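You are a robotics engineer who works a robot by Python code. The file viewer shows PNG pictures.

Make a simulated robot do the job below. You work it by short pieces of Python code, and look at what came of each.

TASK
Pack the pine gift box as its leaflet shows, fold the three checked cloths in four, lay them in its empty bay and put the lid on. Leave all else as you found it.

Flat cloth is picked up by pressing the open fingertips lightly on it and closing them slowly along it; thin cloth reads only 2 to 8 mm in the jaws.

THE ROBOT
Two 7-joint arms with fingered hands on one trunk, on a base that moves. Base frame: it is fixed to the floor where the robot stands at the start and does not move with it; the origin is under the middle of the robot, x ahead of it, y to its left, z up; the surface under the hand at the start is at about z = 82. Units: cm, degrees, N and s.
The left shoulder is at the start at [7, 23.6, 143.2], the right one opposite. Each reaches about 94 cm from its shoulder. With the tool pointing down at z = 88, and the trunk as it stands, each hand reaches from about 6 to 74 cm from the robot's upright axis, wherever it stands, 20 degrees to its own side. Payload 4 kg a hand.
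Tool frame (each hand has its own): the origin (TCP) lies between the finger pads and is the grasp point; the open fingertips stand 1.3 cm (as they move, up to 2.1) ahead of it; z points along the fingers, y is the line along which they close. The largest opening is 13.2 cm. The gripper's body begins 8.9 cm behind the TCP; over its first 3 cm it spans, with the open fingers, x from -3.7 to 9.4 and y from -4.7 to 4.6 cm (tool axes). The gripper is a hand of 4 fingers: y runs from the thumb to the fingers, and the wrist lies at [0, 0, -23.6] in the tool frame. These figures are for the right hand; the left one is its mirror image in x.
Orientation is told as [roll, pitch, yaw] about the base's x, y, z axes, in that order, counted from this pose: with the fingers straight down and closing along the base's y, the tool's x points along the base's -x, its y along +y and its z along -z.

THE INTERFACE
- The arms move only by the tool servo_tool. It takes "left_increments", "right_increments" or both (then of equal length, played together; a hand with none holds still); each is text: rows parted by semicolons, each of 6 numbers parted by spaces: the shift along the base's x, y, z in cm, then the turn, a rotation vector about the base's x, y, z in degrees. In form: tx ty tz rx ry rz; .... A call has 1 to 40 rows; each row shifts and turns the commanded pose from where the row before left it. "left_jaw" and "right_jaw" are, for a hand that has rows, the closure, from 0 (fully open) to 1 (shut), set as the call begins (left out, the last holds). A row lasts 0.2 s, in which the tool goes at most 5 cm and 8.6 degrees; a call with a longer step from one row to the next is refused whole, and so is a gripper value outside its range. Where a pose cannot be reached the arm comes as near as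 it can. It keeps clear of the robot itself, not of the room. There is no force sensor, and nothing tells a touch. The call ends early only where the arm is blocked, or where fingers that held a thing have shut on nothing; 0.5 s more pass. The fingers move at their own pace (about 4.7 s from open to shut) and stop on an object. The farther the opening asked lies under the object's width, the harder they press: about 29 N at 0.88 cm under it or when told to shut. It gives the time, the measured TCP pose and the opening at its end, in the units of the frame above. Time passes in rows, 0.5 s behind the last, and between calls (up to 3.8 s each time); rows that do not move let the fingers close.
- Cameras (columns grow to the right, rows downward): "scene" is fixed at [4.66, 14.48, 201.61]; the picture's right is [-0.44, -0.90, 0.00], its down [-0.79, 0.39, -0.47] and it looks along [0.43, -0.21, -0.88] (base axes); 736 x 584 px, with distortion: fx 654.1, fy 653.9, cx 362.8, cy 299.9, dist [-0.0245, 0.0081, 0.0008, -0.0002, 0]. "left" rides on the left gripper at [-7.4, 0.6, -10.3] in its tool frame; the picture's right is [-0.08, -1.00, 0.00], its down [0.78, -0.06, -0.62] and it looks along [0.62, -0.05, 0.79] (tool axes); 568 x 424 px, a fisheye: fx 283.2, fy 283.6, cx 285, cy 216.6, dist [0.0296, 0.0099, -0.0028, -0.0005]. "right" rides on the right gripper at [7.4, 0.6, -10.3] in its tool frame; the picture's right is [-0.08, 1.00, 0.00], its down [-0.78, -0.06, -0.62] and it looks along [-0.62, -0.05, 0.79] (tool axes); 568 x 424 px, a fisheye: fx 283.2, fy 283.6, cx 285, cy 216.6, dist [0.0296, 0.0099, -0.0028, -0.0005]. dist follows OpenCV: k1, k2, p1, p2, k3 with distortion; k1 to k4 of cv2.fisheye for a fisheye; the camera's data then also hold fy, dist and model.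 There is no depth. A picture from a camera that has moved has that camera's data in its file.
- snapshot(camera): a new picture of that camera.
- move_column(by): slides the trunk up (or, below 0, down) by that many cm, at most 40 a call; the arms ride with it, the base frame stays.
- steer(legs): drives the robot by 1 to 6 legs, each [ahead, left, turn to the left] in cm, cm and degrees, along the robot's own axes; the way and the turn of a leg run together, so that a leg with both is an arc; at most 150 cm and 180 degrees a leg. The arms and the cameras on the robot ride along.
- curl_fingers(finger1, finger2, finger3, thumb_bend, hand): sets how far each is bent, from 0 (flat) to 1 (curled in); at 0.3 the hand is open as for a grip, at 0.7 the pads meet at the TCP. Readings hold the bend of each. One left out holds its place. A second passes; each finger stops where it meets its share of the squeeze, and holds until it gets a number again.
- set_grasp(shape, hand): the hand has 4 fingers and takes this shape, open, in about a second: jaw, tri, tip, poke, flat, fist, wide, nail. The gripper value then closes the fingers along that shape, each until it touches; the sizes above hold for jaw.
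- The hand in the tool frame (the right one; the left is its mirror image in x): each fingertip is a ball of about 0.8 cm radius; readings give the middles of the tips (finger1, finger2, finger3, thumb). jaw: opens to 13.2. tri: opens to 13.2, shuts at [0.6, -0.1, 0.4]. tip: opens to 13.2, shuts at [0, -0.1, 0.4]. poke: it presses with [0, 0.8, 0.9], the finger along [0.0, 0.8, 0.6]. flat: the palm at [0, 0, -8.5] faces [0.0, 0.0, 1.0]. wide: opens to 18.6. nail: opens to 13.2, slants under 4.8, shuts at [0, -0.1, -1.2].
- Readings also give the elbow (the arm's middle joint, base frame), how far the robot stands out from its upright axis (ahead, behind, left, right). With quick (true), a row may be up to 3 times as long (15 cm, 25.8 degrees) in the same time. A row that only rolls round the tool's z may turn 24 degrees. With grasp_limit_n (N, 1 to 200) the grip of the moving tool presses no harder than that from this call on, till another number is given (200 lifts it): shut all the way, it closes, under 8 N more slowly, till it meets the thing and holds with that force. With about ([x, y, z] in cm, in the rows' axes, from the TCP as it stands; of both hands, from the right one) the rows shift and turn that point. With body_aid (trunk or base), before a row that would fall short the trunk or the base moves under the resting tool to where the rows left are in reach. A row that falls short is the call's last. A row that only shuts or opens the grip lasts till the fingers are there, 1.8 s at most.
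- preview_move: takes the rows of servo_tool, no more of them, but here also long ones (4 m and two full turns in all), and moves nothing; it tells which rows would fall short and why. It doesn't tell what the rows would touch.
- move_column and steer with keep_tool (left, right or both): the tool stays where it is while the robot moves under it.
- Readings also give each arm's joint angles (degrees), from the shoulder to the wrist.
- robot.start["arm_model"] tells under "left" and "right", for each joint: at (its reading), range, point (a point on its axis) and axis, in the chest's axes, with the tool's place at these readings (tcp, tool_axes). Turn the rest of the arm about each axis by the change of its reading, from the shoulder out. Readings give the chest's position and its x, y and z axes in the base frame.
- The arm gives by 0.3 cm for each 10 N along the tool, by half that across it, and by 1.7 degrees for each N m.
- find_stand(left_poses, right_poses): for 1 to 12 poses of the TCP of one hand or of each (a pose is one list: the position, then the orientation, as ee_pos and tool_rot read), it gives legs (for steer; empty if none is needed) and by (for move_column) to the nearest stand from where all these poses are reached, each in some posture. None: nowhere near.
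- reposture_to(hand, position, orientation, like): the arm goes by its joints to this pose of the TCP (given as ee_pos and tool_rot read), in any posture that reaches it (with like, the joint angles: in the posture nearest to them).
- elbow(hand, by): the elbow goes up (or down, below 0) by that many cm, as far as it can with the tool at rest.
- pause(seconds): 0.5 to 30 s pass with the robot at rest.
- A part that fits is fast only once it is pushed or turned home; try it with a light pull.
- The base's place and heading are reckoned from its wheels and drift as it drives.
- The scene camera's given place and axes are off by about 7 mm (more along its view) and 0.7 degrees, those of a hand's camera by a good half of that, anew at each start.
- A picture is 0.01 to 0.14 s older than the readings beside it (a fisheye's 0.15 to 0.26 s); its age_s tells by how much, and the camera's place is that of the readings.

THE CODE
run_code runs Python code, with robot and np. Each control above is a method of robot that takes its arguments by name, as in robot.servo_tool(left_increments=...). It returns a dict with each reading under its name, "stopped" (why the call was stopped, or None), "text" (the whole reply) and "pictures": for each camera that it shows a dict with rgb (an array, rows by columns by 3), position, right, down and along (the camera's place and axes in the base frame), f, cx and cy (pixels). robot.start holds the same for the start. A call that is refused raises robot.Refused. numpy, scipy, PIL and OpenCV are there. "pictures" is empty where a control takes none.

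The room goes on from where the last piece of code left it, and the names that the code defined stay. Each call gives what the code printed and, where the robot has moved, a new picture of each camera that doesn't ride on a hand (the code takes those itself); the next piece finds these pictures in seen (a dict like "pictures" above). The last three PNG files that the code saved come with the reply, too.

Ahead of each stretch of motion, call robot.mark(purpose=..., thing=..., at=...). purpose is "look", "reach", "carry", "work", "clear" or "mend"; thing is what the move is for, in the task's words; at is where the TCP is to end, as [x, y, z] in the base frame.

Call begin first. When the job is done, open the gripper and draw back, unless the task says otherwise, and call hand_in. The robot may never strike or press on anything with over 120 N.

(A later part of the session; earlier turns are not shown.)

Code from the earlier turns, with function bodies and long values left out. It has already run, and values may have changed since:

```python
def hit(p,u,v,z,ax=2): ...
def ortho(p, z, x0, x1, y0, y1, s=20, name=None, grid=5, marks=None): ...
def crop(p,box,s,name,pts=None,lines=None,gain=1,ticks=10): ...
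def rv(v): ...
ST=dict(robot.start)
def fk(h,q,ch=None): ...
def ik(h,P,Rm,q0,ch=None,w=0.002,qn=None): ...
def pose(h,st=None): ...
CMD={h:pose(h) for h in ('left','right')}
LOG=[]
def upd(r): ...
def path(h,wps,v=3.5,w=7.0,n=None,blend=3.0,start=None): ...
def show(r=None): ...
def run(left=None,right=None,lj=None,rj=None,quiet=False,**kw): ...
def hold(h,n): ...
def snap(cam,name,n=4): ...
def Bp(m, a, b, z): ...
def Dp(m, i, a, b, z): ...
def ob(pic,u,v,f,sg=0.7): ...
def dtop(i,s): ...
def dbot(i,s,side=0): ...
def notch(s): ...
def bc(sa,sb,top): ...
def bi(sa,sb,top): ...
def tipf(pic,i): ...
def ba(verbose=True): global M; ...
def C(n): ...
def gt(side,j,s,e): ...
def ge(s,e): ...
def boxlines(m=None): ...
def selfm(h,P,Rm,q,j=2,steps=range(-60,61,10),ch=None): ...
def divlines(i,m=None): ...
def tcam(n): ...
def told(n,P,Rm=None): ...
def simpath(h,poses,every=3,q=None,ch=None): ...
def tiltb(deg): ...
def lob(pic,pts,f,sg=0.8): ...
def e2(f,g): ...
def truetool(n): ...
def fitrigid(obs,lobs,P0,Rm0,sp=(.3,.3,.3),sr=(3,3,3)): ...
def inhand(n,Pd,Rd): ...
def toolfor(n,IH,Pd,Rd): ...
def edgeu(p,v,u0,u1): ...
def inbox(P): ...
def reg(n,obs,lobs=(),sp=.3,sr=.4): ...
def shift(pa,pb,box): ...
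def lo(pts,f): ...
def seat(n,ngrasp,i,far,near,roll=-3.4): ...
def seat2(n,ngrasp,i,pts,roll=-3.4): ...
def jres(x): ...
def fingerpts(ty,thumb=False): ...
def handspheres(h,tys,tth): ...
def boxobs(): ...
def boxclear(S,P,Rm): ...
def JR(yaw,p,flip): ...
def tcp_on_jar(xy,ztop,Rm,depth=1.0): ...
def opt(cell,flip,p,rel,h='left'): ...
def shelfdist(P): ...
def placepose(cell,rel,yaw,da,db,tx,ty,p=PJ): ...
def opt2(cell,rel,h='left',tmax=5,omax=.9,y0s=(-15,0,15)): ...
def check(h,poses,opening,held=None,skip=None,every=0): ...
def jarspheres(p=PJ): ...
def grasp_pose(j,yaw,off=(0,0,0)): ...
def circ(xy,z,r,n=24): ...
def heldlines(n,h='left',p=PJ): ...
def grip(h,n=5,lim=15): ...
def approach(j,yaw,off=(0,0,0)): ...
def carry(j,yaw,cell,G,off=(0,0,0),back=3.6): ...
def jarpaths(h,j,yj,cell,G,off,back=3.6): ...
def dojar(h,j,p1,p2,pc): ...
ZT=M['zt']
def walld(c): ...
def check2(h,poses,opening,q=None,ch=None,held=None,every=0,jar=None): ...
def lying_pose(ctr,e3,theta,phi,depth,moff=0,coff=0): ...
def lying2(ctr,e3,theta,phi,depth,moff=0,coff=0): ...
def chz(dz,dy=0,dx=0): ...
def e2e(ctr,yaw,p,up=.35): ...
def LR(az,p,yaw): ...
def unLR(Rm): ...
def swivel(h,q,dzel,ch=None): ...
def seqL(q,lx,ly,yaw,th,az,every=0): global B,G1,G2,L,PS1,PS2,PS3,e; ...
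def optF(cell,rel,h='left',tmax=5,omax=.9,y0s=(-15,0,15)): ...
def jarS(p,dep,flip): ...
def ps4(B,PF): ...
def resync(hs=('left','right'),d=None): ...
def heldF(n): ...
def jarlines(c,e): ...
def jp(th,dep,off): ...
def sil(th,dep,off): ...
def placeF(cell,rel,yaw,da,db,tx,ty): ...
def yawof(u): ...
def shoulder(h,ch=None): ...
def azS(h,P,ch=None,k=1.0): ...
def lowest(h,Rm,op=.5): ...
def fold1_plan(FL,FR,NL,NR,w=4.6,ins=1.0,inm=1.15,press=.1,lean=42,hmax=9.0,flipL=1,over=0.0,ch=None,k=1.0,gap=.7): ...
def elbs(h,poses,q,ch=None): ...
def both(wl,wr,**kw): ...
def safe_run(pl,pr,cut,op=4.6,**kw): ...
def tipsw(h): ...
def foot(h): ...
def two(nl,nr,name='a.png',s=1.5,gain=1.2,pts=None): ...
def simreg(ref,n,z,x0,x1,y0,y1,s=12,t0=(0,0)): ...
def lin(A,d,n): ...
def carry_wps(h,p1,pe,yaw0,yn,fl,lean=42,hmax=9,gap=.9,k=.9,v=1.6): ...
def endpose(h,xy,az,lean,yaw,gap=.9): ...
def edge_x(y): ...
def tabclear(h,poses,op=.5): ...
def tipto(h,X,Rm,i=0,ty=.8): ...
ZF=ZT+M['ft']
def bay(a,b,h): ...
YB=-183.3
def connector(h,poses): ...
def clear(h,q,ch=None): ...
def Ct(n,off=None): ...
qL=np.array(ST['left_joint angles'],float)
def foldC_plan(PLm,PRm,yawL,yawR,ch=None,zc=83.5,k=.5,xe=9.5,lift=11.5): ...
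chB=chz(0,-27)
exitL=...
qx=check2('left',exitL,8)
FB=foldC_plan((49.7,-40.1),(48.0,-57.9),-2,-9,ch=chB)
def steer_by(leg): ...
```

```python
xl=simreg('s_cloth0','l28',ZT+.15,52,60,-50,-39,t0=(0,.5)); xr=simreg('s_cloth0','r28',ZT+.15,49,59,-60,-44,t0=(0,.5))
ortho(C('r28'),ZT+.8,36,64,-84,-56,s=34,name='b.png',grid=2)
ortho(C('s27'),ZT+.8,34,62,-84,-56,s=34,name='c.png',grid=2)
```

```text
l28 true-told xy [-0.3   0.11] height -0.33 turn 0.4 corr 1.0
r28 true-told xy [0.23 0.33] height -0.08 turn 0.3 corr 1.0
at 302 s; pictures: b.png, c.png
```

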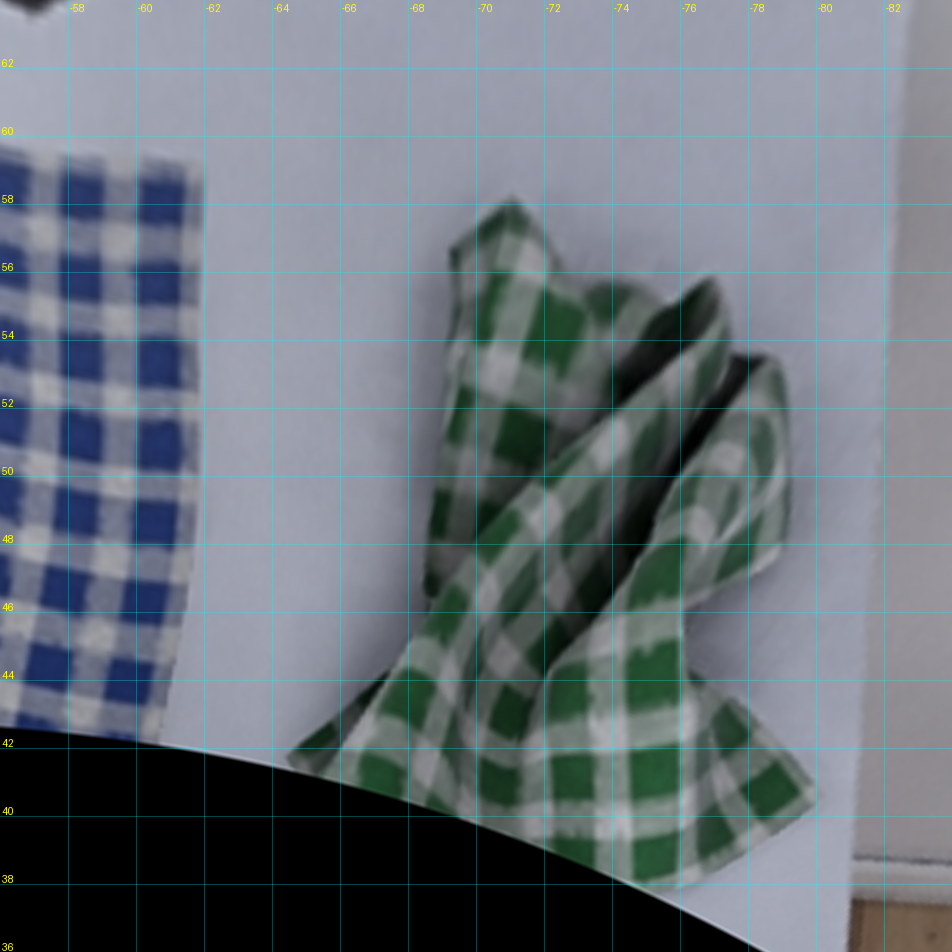

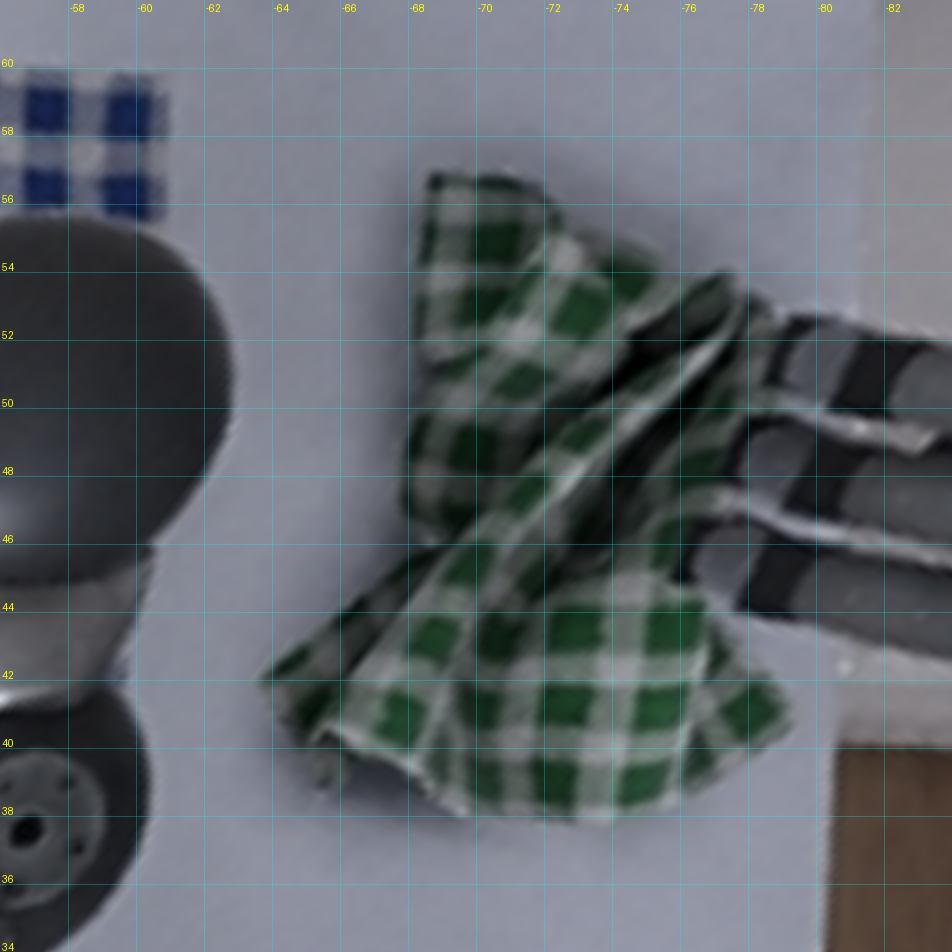

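```python
FB=foldC_plan((49.9,-39.9),(47.7,-58.0),-2,-9)
pl,pr=both(FB['left']['pre'],FB['right']['pre'],w=7.5)
check2('left',pl,7); check2('right',pr,6.3)
def handgap(pl,pr,op=6.3):
    ty=op/2+.8; out=[]
    SS={}
    for h in ('left','right'):
        s=1 if h=='left' else -1
        SS[h]=np.vstack([handspheres(h,(ty,)*3,ty+.15),[[s*4.2,0,-12.3,2.2],[0,0,-17,3.5],[0,0,-23.6,3.9]]])
    for (Pa,Ra),(Pb,Rb) in zip(pl,pr):
        a=SS['left'][:,:3]@Ra.T+Pa; b=SS['right'][:,:3]@Rb.T+Pb
        out.append((np.linalg.norm(a[:,None]-b[None],axis=2)-SS['left'][:,3][:,None]-SS['right'][:,3][None]).min())
    return round(min(out),1),int(np.argmin(out))
print(handgap(pl,pr))
if handgap(pl,pr)[0]>1.5:
    safe_run(pl,pr,8,lj=.52,rj=.52)
    snap('left','l29'); snap('right','r29'); two('l29','r29',pts=True)
    ortho(C('l29'),ZT+.15,34,64,-52,-30,s=30,name='b.png',grid=2,marks=list(foot('left'))); ortho(C('r29'),ZT+.15,34,64,-66,-44,s=30,name='c.png',grid=2,marks=list(foot('right')))
```

```text
{'shelf': (1.6, 14), 'box': (25.4, 0), 'wall': (15.4, 16), 'table': (2.0, 16), 'jars': (45.5, 0), 'ik': (0.0, 16), 'q6': (89, 16), 'lim': (13.8, 16)}
{'shelf': (3.0, 15), 'box': (47.9, 16), 'wall': (16.2, 16), 'table': (2.0, 16), 'jars': (68.5, 14), 'ik': (0.0, 16), 'q6': (93, 16), 'lim': (6.0, 0)}
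(np.float64(2.5), 16)
left [ 49.86 -39.63  85.36] [-0.3, -0.1, -91.6] open 6.29 err [-0.04  0.27 -0.24] 0.5 q [12.8, -6.7, -27.5, 75.7, 45.6, -90.4, -19.2] elb [17.5, -28.8, 112.21]
right [ 47.54 -57.65  85.65] [0.0, 0.0, 81.2] open 6.27 err [-0.16  0.35  0.05] 0.2 q [5.3, -2.3, -11.8, 87.1, -24.9, -92.8, -134.1] elb [13.51, -68.4, 110.81]
t 306.7 base [0.23, -46.86, 0.5] chest [0.56, -46.94, 145.06] stopped None
at 307 s; pictures: scene, a.png, b.png, c.png
```

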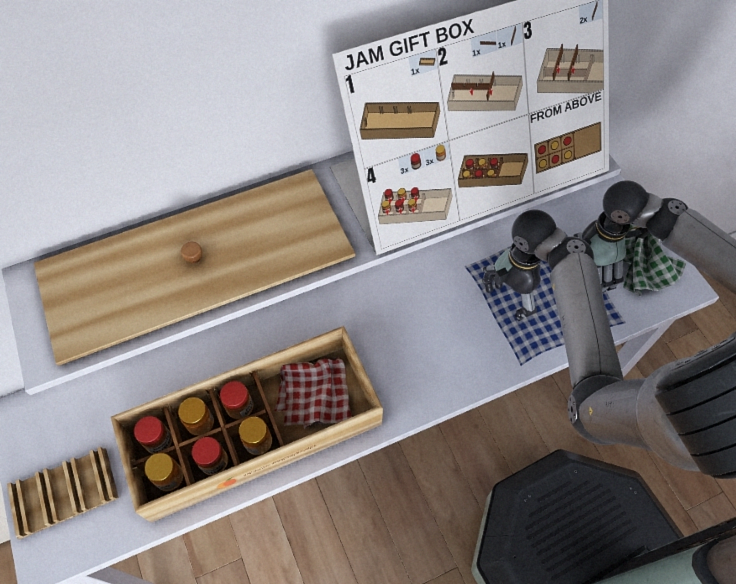

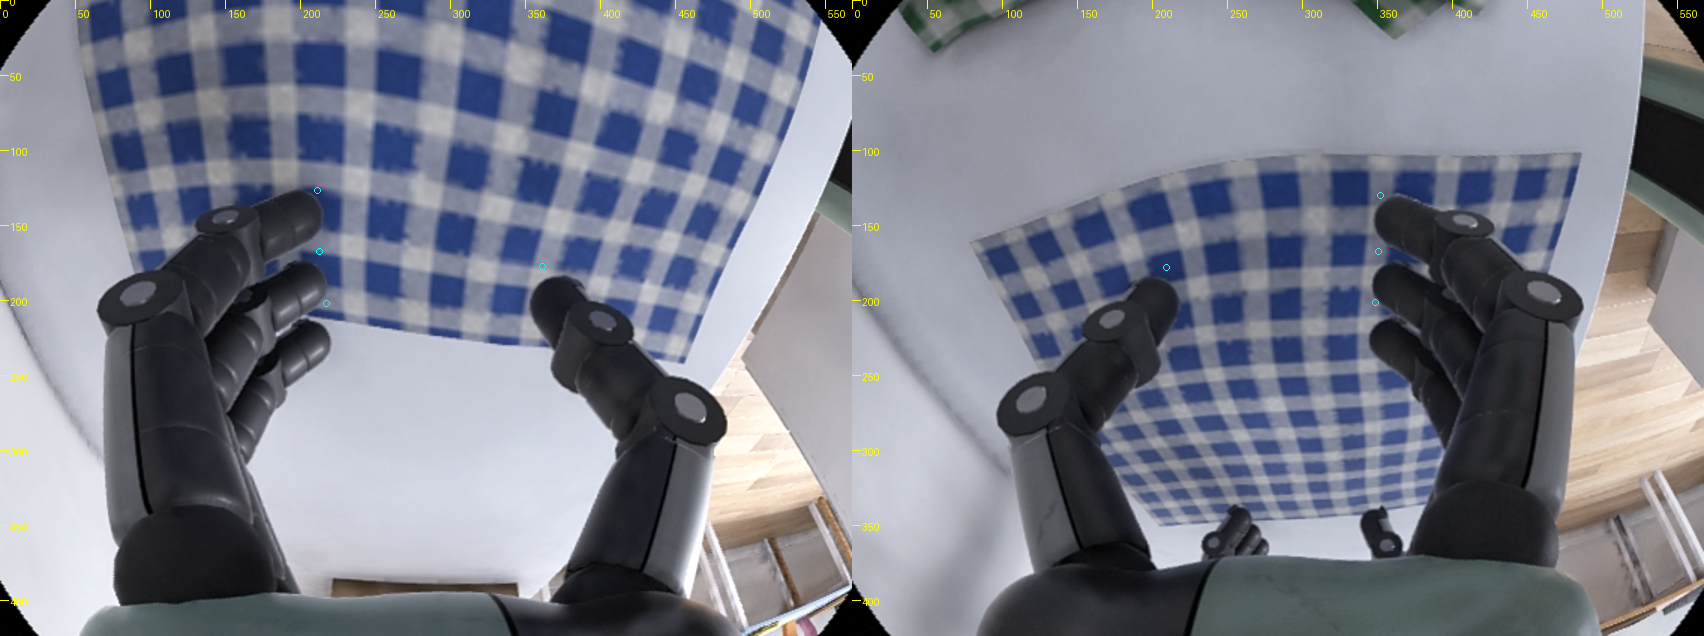

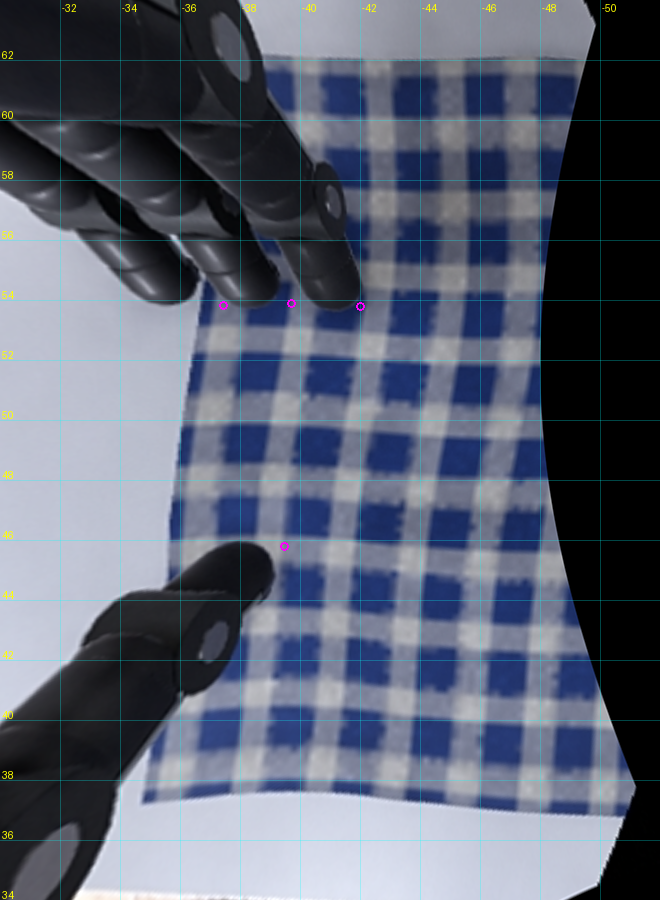

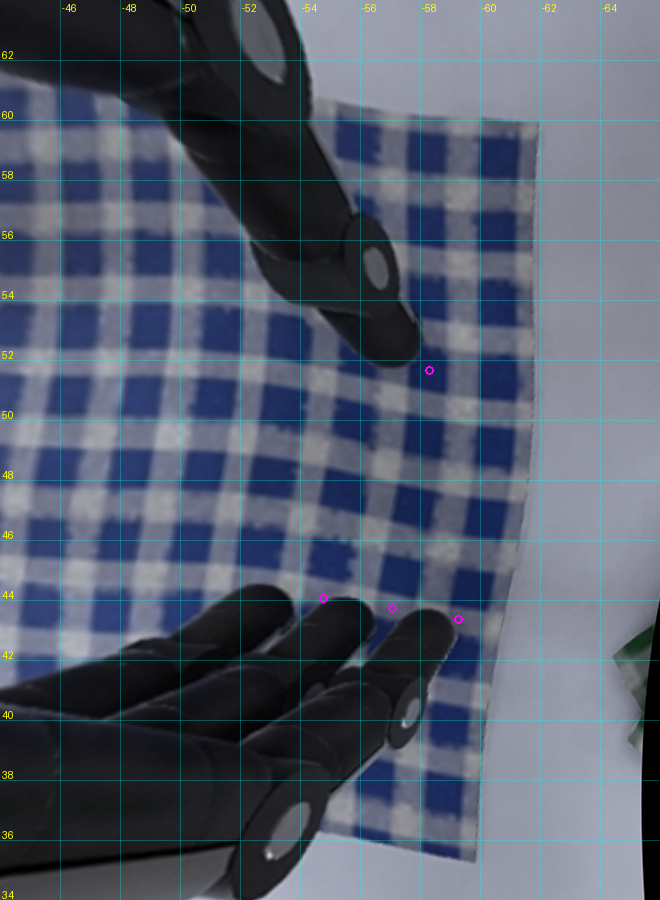

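```python
robot.mark(purpose='work',thing='pinch the middle line of the blue cloth',at=[49.9,-39.9,83.6])
PL0=(np.array([49.9,-40.0,83.58]),CMD['left'][1]); PR0=(np.array([47.9,-58.1,83.48]),CMD['right'][1])
run(left=path('left',[PL0],n=4,blend=2),right=path('right',[PR0],n=4,blend=2)); print(tipsw('left'),tipsw('right'))
run(left=hold('left',12),right=hold('right',12),lj=.98,rj=.98,grasp_limit_n=16,quiet=True); print(ST['left_fingertips'],ST['right_fingertips'],ST['left_bend'],ST['right_bend'])
snap('left','l30'); snap('right','r30'); two('l30','r30')
```

```text
left [ 49.93 -39.8   83.67] [0.2, -0.2, -91.6] open 6.27 err [0.03 0.2  0.09] 0.5 q [11.8, -7.9, -24.4, 73.6, 38.2, -86.5, -14.5] elb [16.9, -29.4, 112.1]
right [ 47.83 -57.71  83.68] [0.1, 0.0, 81.1] open 6.31 err [-0.07  0.39  0.2 ] 0.1 q [6.5, -1.2, -13.1, 82.8, -24.5, -89.3, -133.2] elb [14.3, -69.0, 110.89]
t 308.3 base [0.23, -46.85, 0.5] chest [0.43, -46.94, 145.05] stopped None
[[ 53.73 -42.21  83.16]
 [ 53.85 -39.93  83.18]
 [ 53.88 -37.63  83.17]
 [ 45.86 -39.65  83.32]] [[ 43.5  -59.36  83.21]
 [ 43.9  -57.1   83.09]
 [ 44.18 -54.87  83.2 ]
 [ 51.95 -58.37  83.31]]
[[-2.29, 0.71, 0.5], [-0.01, 0.81, 0.45], [2.29, 0.8, 0.43], [0.03, -0.84, 0.32]] [[2.29, 0.59, 0.38], [0.02, 0.78, 0.53], [-2.25, 0.6, 0.42], [-0.03, -1.02, 0.3]] [0.7, 0.7, 0.7, 0.69] [0.71, 0.7, 0.71, 0.69]
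at 314 s; pictures: scene, a.png
```

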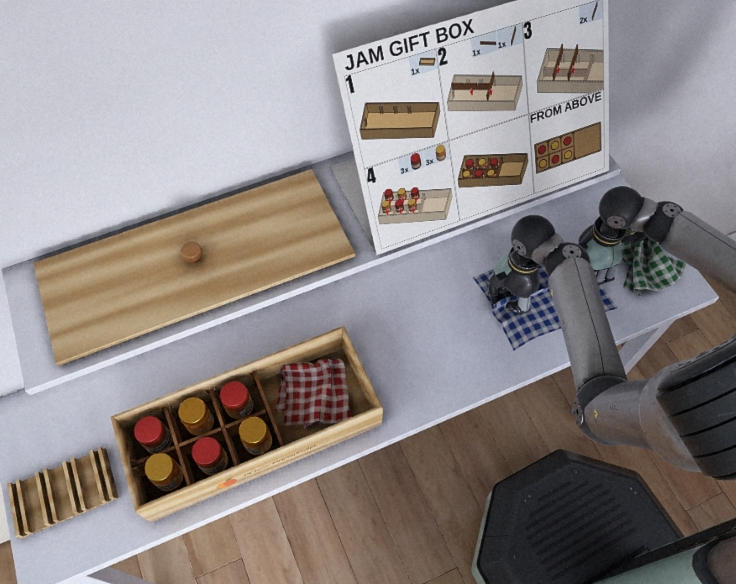

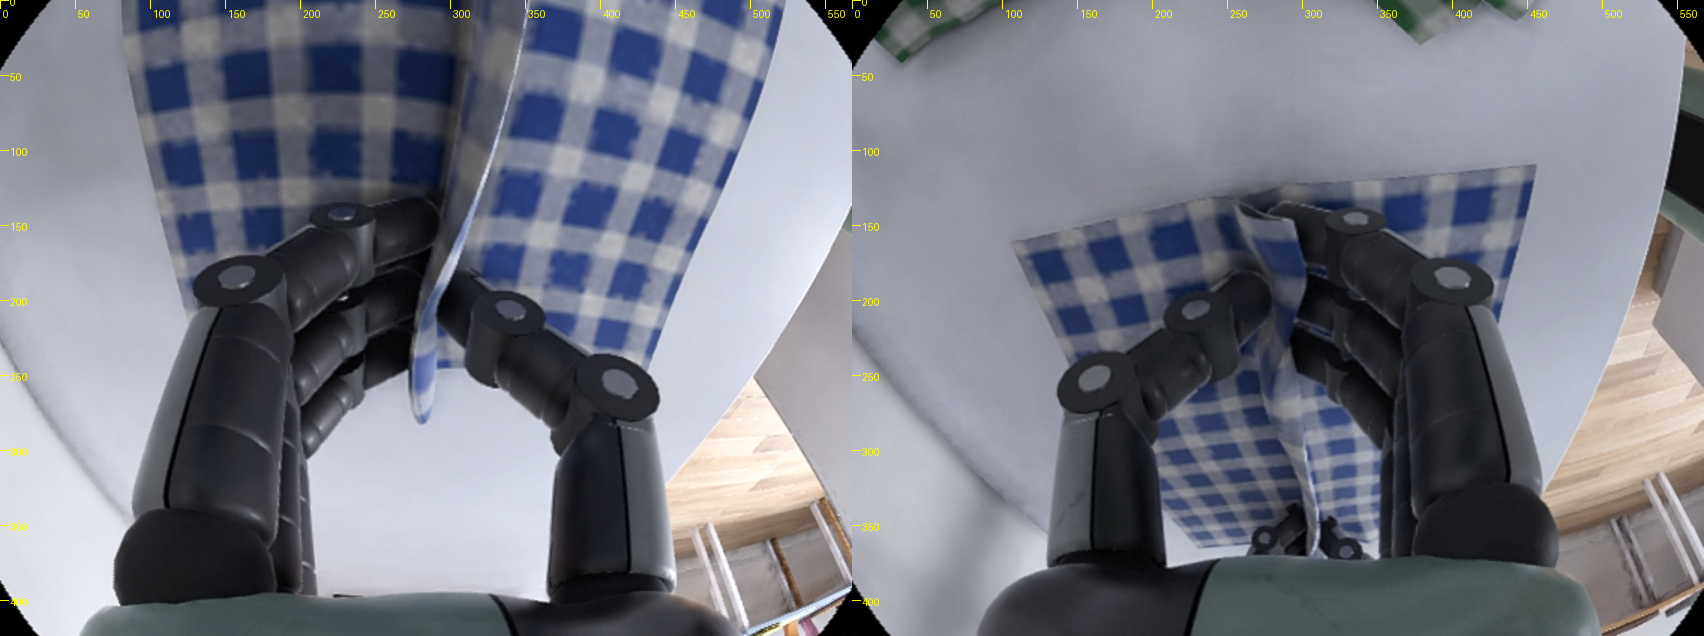

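```python
for h in ('left','right'):
    r=upd(robot.curl_fingers(finger2=.76,thumb_bend=.71,hand=h)); LOG.append(r['text'])
print(ST['left_fingertips'],ST['right_fingertips'])
FB=foldC_plan((49.9,-40.0),(47.9,-58.0),-2,-9,lift=11.8)
pl,pr=both(FB['left']['lift'],FB['right']['lift']); check2('left',pl,.5); check2('right',pr,.5); print(handgap(pl,pr,.5))
robot.mark(purpose='work',thing='fold the blue cloth in half',at=[40.5,-39,85.5])
safe_run(pl,pr,3); print(ST['left_fingertips'],ST['right_fingertips'])
snap('left','l31'); snap('right','r31'); snap('scene','s31'); two('l31','r31')
crop(C('s31'),(450,190,680,400),5,'c.png',ticks=50,gain=1.3)
```

```text
[[-2.29, 0.71, 0.5], [-0.01, 0.8, 0.32], [2.29, 0.8, 0.43], [0.03, -0.84, 0.32]] [[2.31, 0.57, 0.52], [0.09, 0.73, 0.46], [-2.25, 0.6, 0.42], [-0.05, -0.94, 0.35]]
{'shelf': (2.1, 3), 'box': (30.1, 0), 'wall': (16.1, 0), 'table': (0.2, 0), 'jars': (50.8, 2), 'ik': (0.0, 10), 'q6': (87, 2), 'lim': (14.9, 0)}
{'shelf': (3.6, 3), 'box': (48.0, 0), 'wall': (16.4, 0), 'table': (0.1, 0), 'jars': (68.6, 0), 'ik': (0.0, 10), 'q6': (89, 2), 'lim': (22.0, 0)}
(np.float64(2.4), 0)
left [ 50.13 -39.77  95.07] [23.8, -1.9, -96.6] open 1.41 err [-0.07  0.26 -0.23] 0.3 q [1.1, 4.6, -35.3, 107.2, 40.2, -81.5, -11.3] elb [10.39, -22.33, 110.4]
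right [ 48.12 -57.71  95.37] [-23.1, -6.1, 84.8] open 1.36 err [-0.08  0.32  0.07] 0.2 q [-3.7, 11.4, -21.2, 114.2, -23.4, -82.6, -125.4] elb [7.99, -76.18, 110.7]
t 319.3 base [0.23, -46.86, 0.5] chest [0.5, -46.98, 145.05] stopped None
[[-2.29, 0.71, 0.5], [0.0, 0.72, 0.43], [2.36, 1.09, 0.54], [0.01, -0.96, 0.24]] [[2.31, 0.57, 0.52], [0.0, 0.67, 0.24], [-2.25, 0.6, 0.42], [-0.02, -1.01, 0.44]]
at 320 s; pictures: scene, a.png, c.png
```

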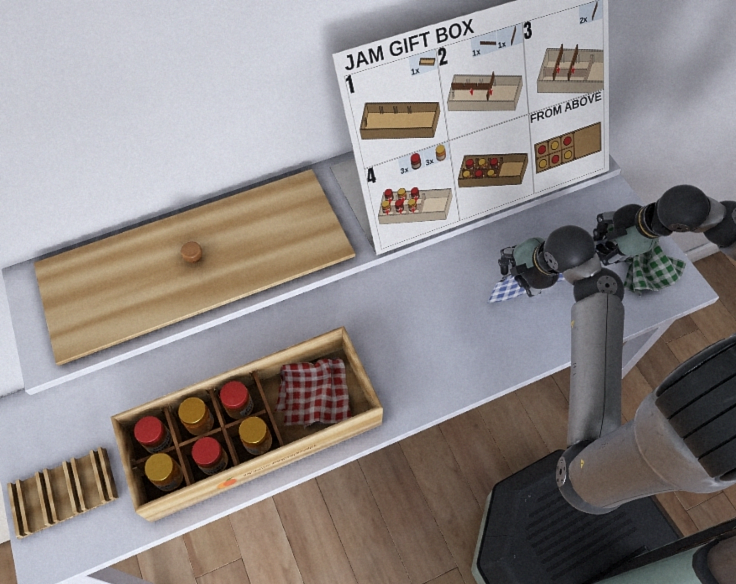

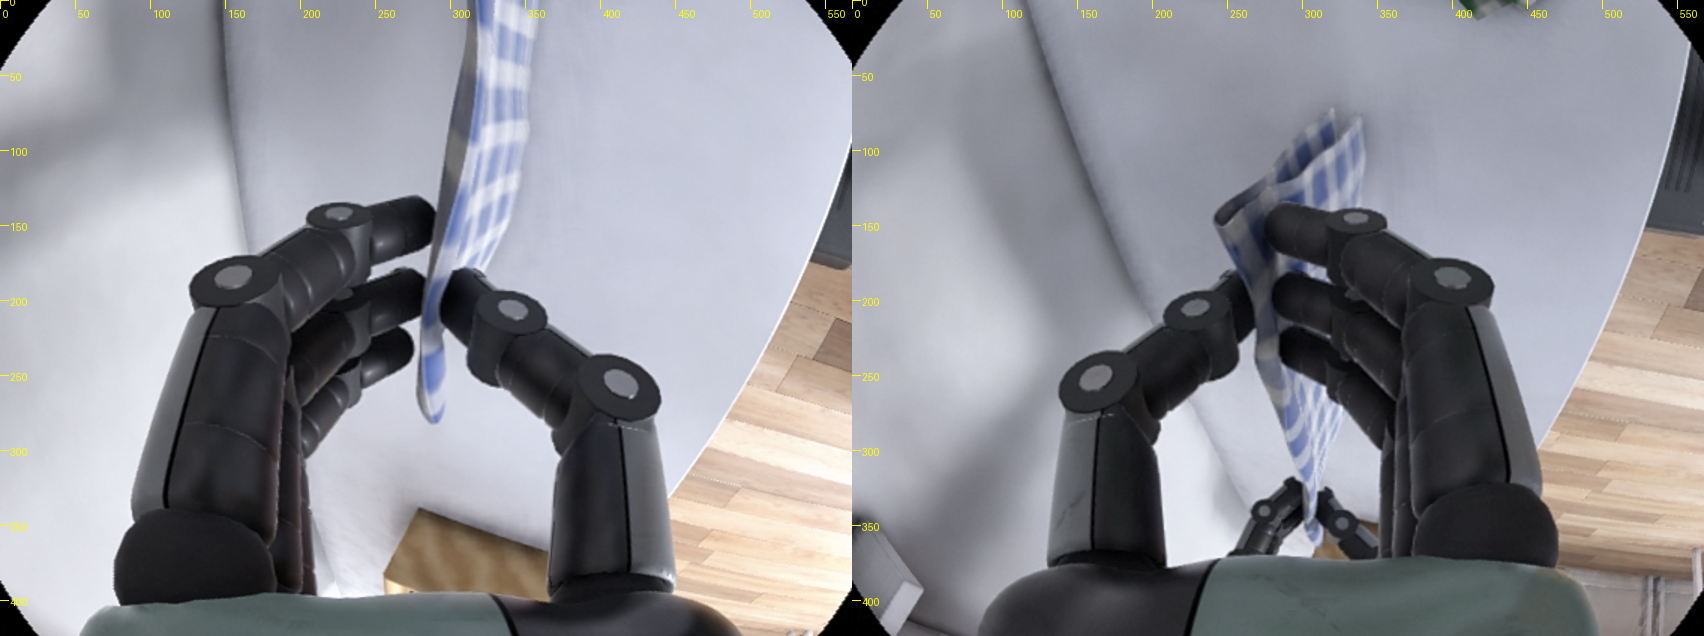

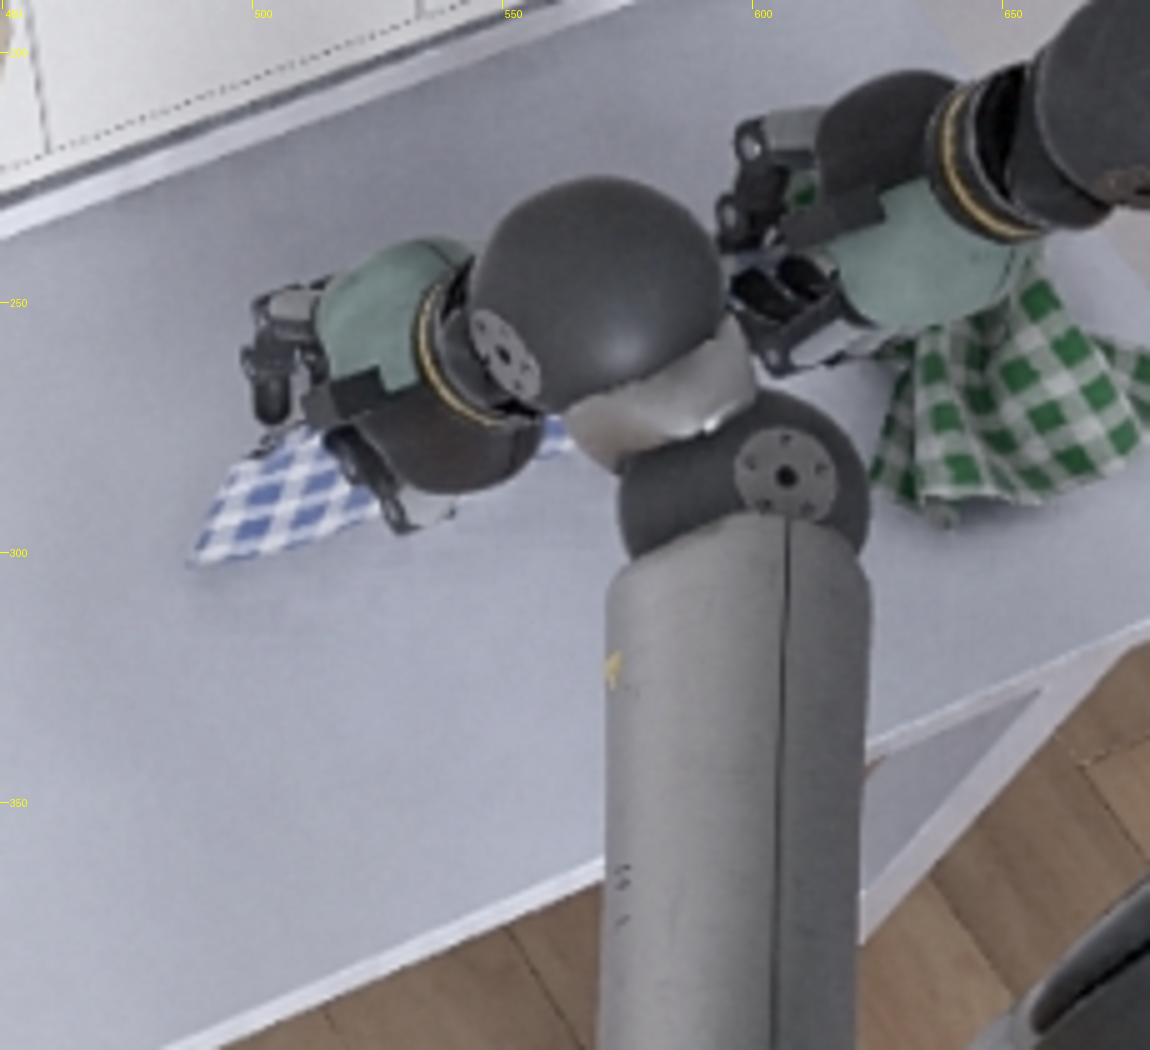

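```python
def layC(PLm,PRm,k=.5,steps=((1.0,93.2,29,1.6),(4.3,91.2,35,1.6),(7.5,88.4,40,1.5),(9.8,85.7,43,1.2))):
    out={}; u=np.array(PLm,float)-PRm; u/=np.linalg.norm(u); m=np.array([-u[1],u[0]])
    for h,p in (('left',np.array(PLm,float)),('right',np.array(PRm,float))):
        ye=yawof(u)-90+(-90 if h=='left' else 90)
        out[h]=[(np.r_[p+m*d,z+(.2 if h=='left' else 0)],LR(azS(h,p+m*d,None,k),l,ye),v) for d,z,l,v in steps]
    return out
LY=layC((49.9,-40.0),(47.9,-58.0))
pl,pr=both(LY['left'],LY['right']); check2('left',pl,.5); check2('right',pr,.5); print(handgap(pl,pr,.5),tabclear('left',pl[-1:],3.5),tabclear('right',pr[-1:],3.5))
run(left=pl,right=pr)
snap('left','l32'); snap('right','r32'); snap('scene','s32'); two('l32','r32')
crop(C('s32'),(450,220,680,420),5,'c.png',ticks=50,gain=1.3)
```

```text
{'shelf': (4.8, 0), 'box': (28.7, 10), 'wall': (18.0, 0), 'table': (1.6, 12), 'jars': (49.6, 10), 'ik': (0.0, 12), 'q6': (81, 0), 'lim': (25.4, 3)}
{'shelf': (6.2, 0), 'box': (47.9, 11), 'wall': (18.4, 0), 'table': (0.7, 12), 'jars': (68.7, 5), 'ik': (0.0, 12), 'q6': (81, 0), 'lim': (28.6, 4)}
(np.float64(3.9), 0) 0.6 0.15
left [ 40.1  -38.67  85.72] [42.6, -4.6, -98.2] open 1.43 err [-0.06  0.25 -0.18] 0.5 q [-29.4, 4.1, -24.1, 107.3, 15.4, -34.2, -0.5] elb [-7.5, -22.19, 113.4]
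right [ 38.04 -56.63  85.76] [-41.2, -12.2, 88.2] open 1.36 err [-0.12  0.29  0.06] 0.3 q [2.8, 37.2, -77.9, 107.8, 44.9, -45.6, -131.6] elb [9.51, -89.01, 115.61]
t 323.2 base [0.23, -46.86, 0.5] chest [0.36, -47.02, 145.0] stopped None
at 324 s; pictures: scene, a.png, c.png
```

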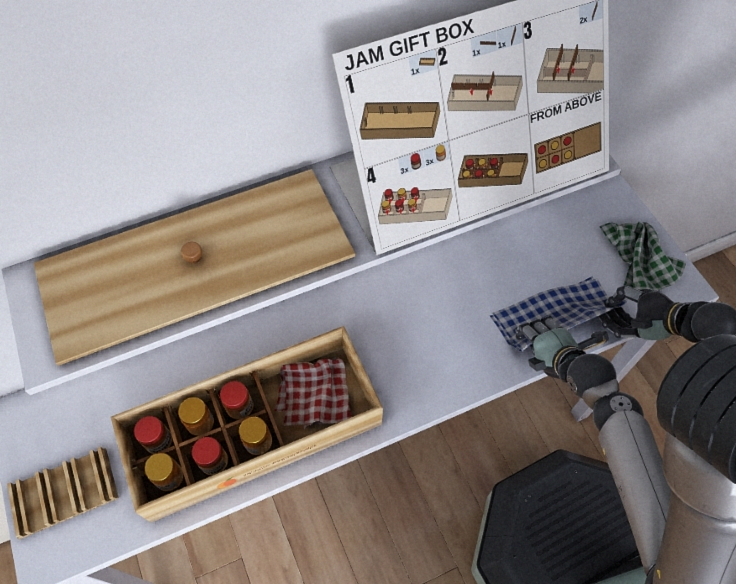

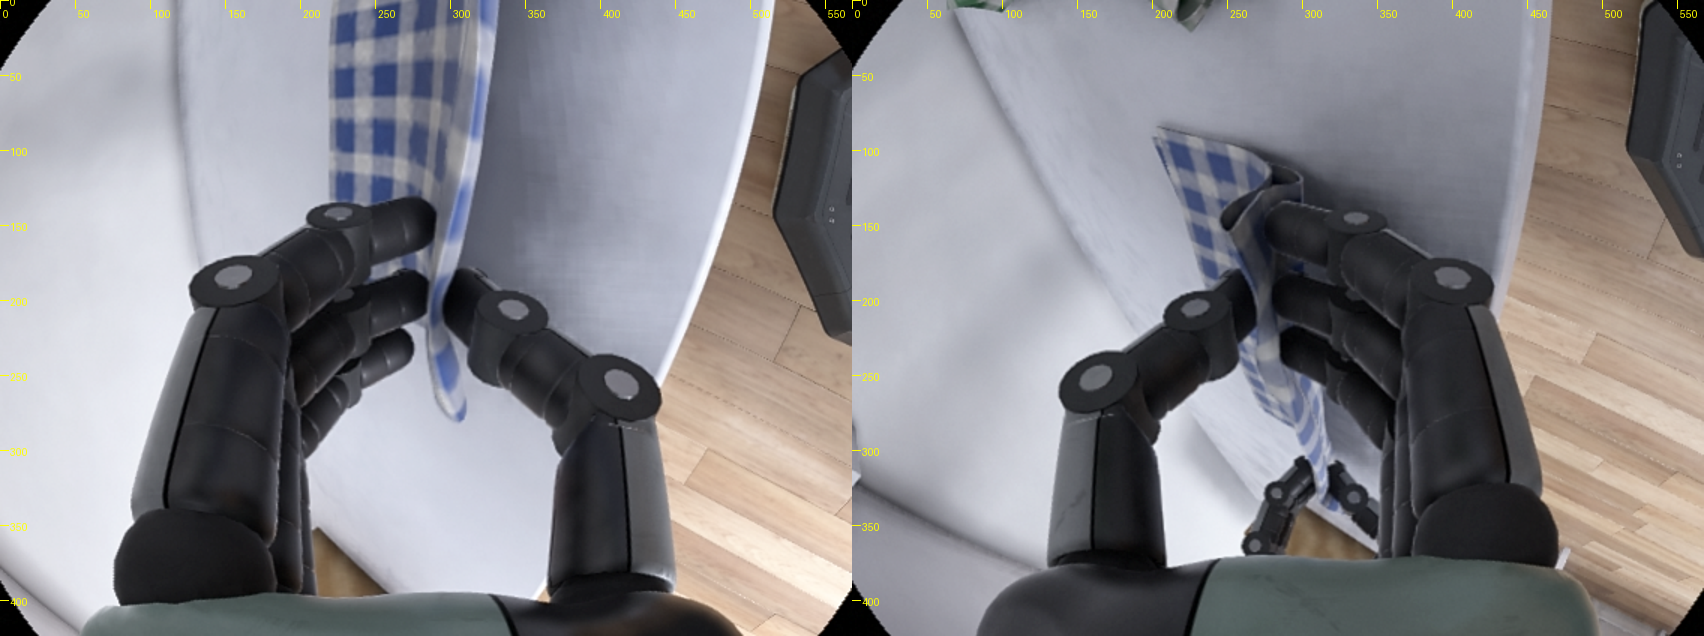

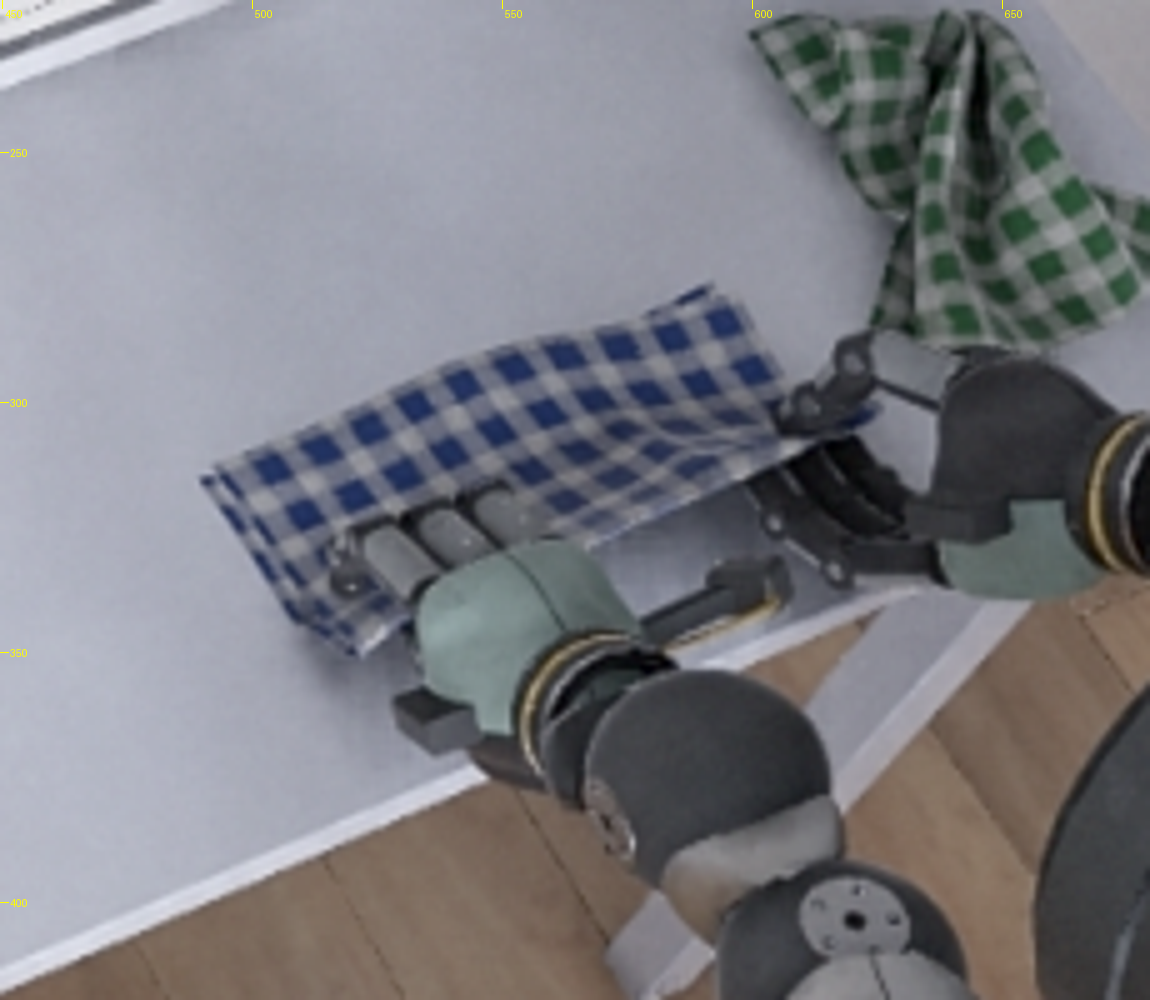

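```python
robot.mark(purpose='clear',thing='blue cloth',at=[41,-46,91])
def retreat(h,d=(-4.6,.4,3.4)):
    A=CMD[h]; return [(A[0]+np.array(d)*t+[0,0,u],A[1]) for t,u in ((.03,.1),(.12,.15),(.3,.1),(.55,0),(.8,0),(1,0))]
pl=retreat('left'); pr=retreat('right')
pl2=path('left',[([37,-42,92],LR(165,30,-130)),([42,-47,91],LR(160,14,-186))],start=pl[-1],blend=2,w=8)
pr2=path('right',[([36,-63,94],LR(190,34,50)),([41,-69,96],LR(185,22,5))],start=pr[-1],blend=2,w=8)
n=max(len(pl2),len(pr2)); pl+=pl2+[pl2[-1]]*(n-len(pl2)); pr+=pr2+[pr2[-1]]*(n-len(pr2))
q=check2('left',pl,3.5); print(np.round(q)); q=check2('right',pr,3.5); print(np.round(q),handgap(pl,pr,3.5),tabclear('right',pr[1:],3.3))
run(left=pl,right=pr,lj=.72,rj=.72)
snap('left','l33'); snap('right','r33'); snap('scene','s33'); two('l33','r33')
ortho(C('l33'),ZT+.4,32,54,-64,-32,s=32,name='b.png',grid=2)
```

```text
{'shelf': (9.2, 19), 'box': (28.7, 0), 'wall': (26.1, 19), 'table': (0.8, 0), 'jars': (49.6, 0), 'ik': (0.0, 19), 'q6': (88, 19), 'lim': (24.7, 9)}
[  1.   6. -45. 104.  22. -88. -73.]
{'shelf': (15.2, 16), 'box': (47.9, 0), 'wall': (26.0, 18), 'table': (0.4, 0), 'jars': (68.7, 0), 'ik': (0.0, 19), 'q6': (83, 19), 'lim': (14.1, 12)}
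[-22.  -4.   6. 127. -23. -83. -78.] (np.float64(5.7), 0) 0.77
left [ 41.98 -46.74  90.71] [3.3, 13.2, 174.7] open 3.63 err [-0.02  0.26 -0.29] 0.5 q [1.1, 6.4, -45.9, 104.1, 24.5, -87.9, -73.9] elb [10.01, -21.7, 110.3]
right [ 40.9  -68.7   95.95] [0.1, -21.8, 4.8] open 3.67 err [-0.1   0.3  -0.05] 0.3 q [-17.0, -8.1, 15.6, 125.9, -60.6, -83.9, -51.1] elb [0.12, -66.39, 111.2]
t 328.0 base [0.23, -46.86, 0.5] chest [0.43, -46.99, 145.01] stopped None
at 328 s; pictures: scene, a.png, b.png
```

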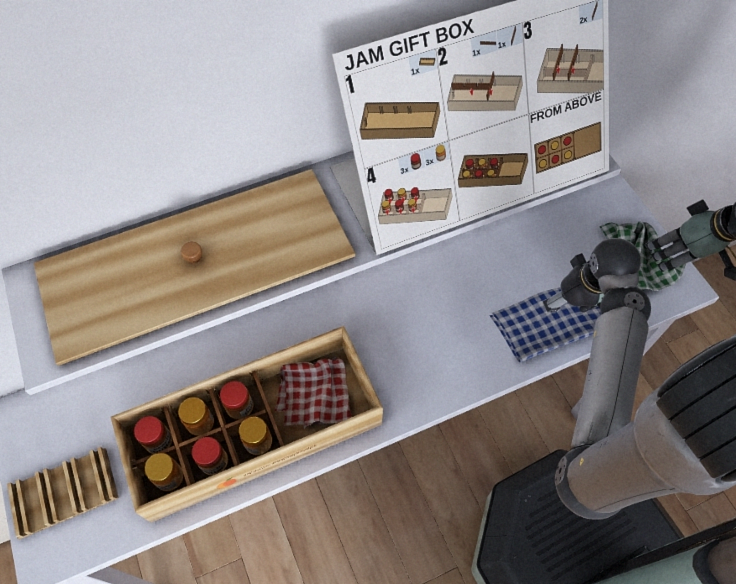

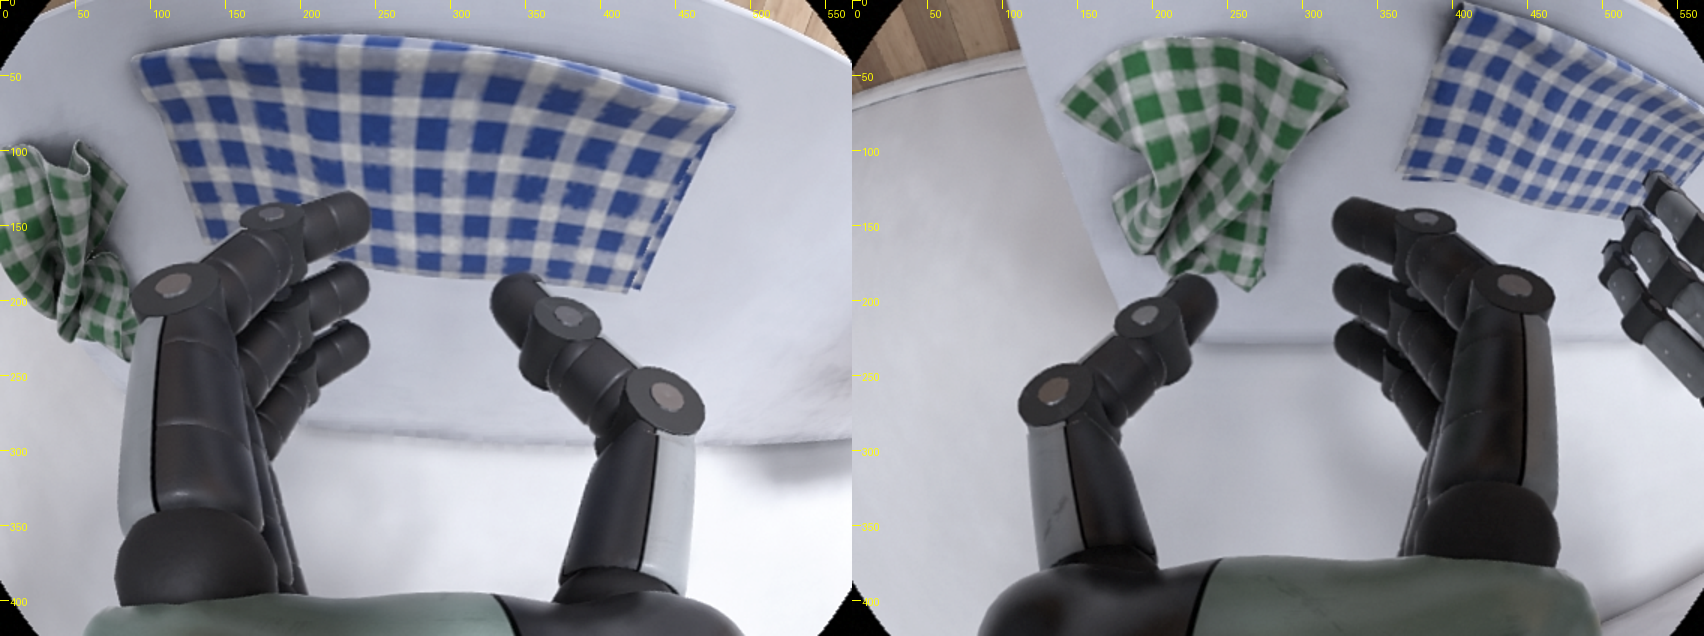

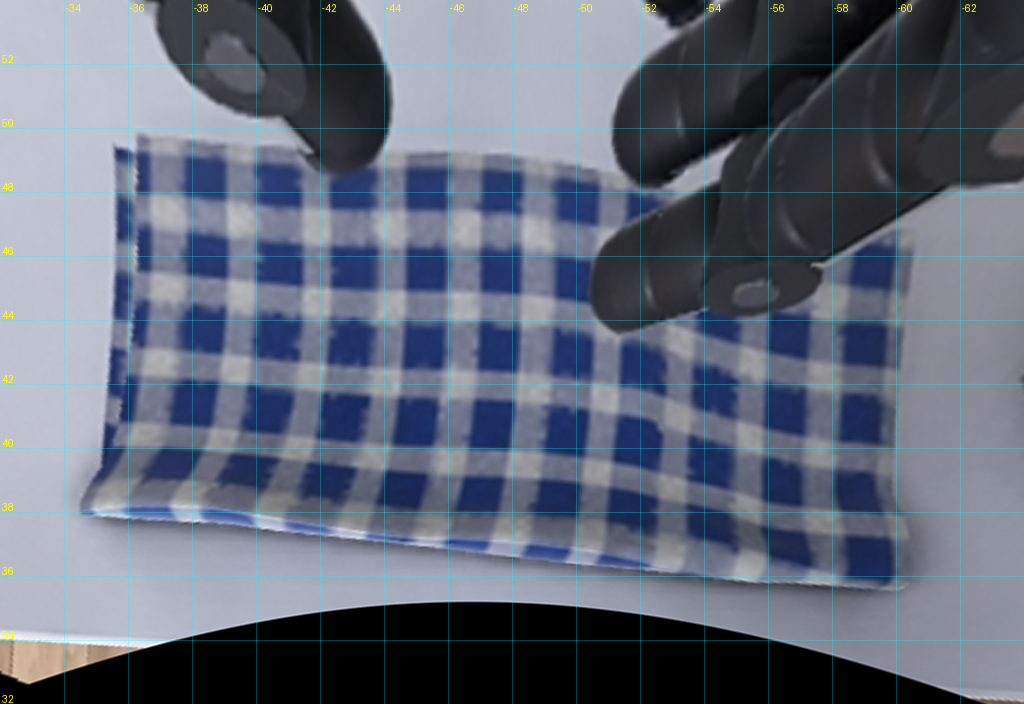

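```python
crop(C('l27'),(0,0,568,424),2,'a.png',ticks=20,gain=1.5)
ortho(Ct('s27'),ZF+.6,38,59,-8,15,s=44,name='b.png',grid=2)
for nm,uv in (('A',(283.5,424.5)),('B',(274.3,410.3)),('D',(304,427.5))): print(nm,hit(C('s27'),*uv,ZF+.5))
```

```text
A [46.85 11.59 83.53]
B [50.2  12.04 83.53]
D [44.58  8.41 83.53]
at 328 s; pictures: a.png, b.png
```

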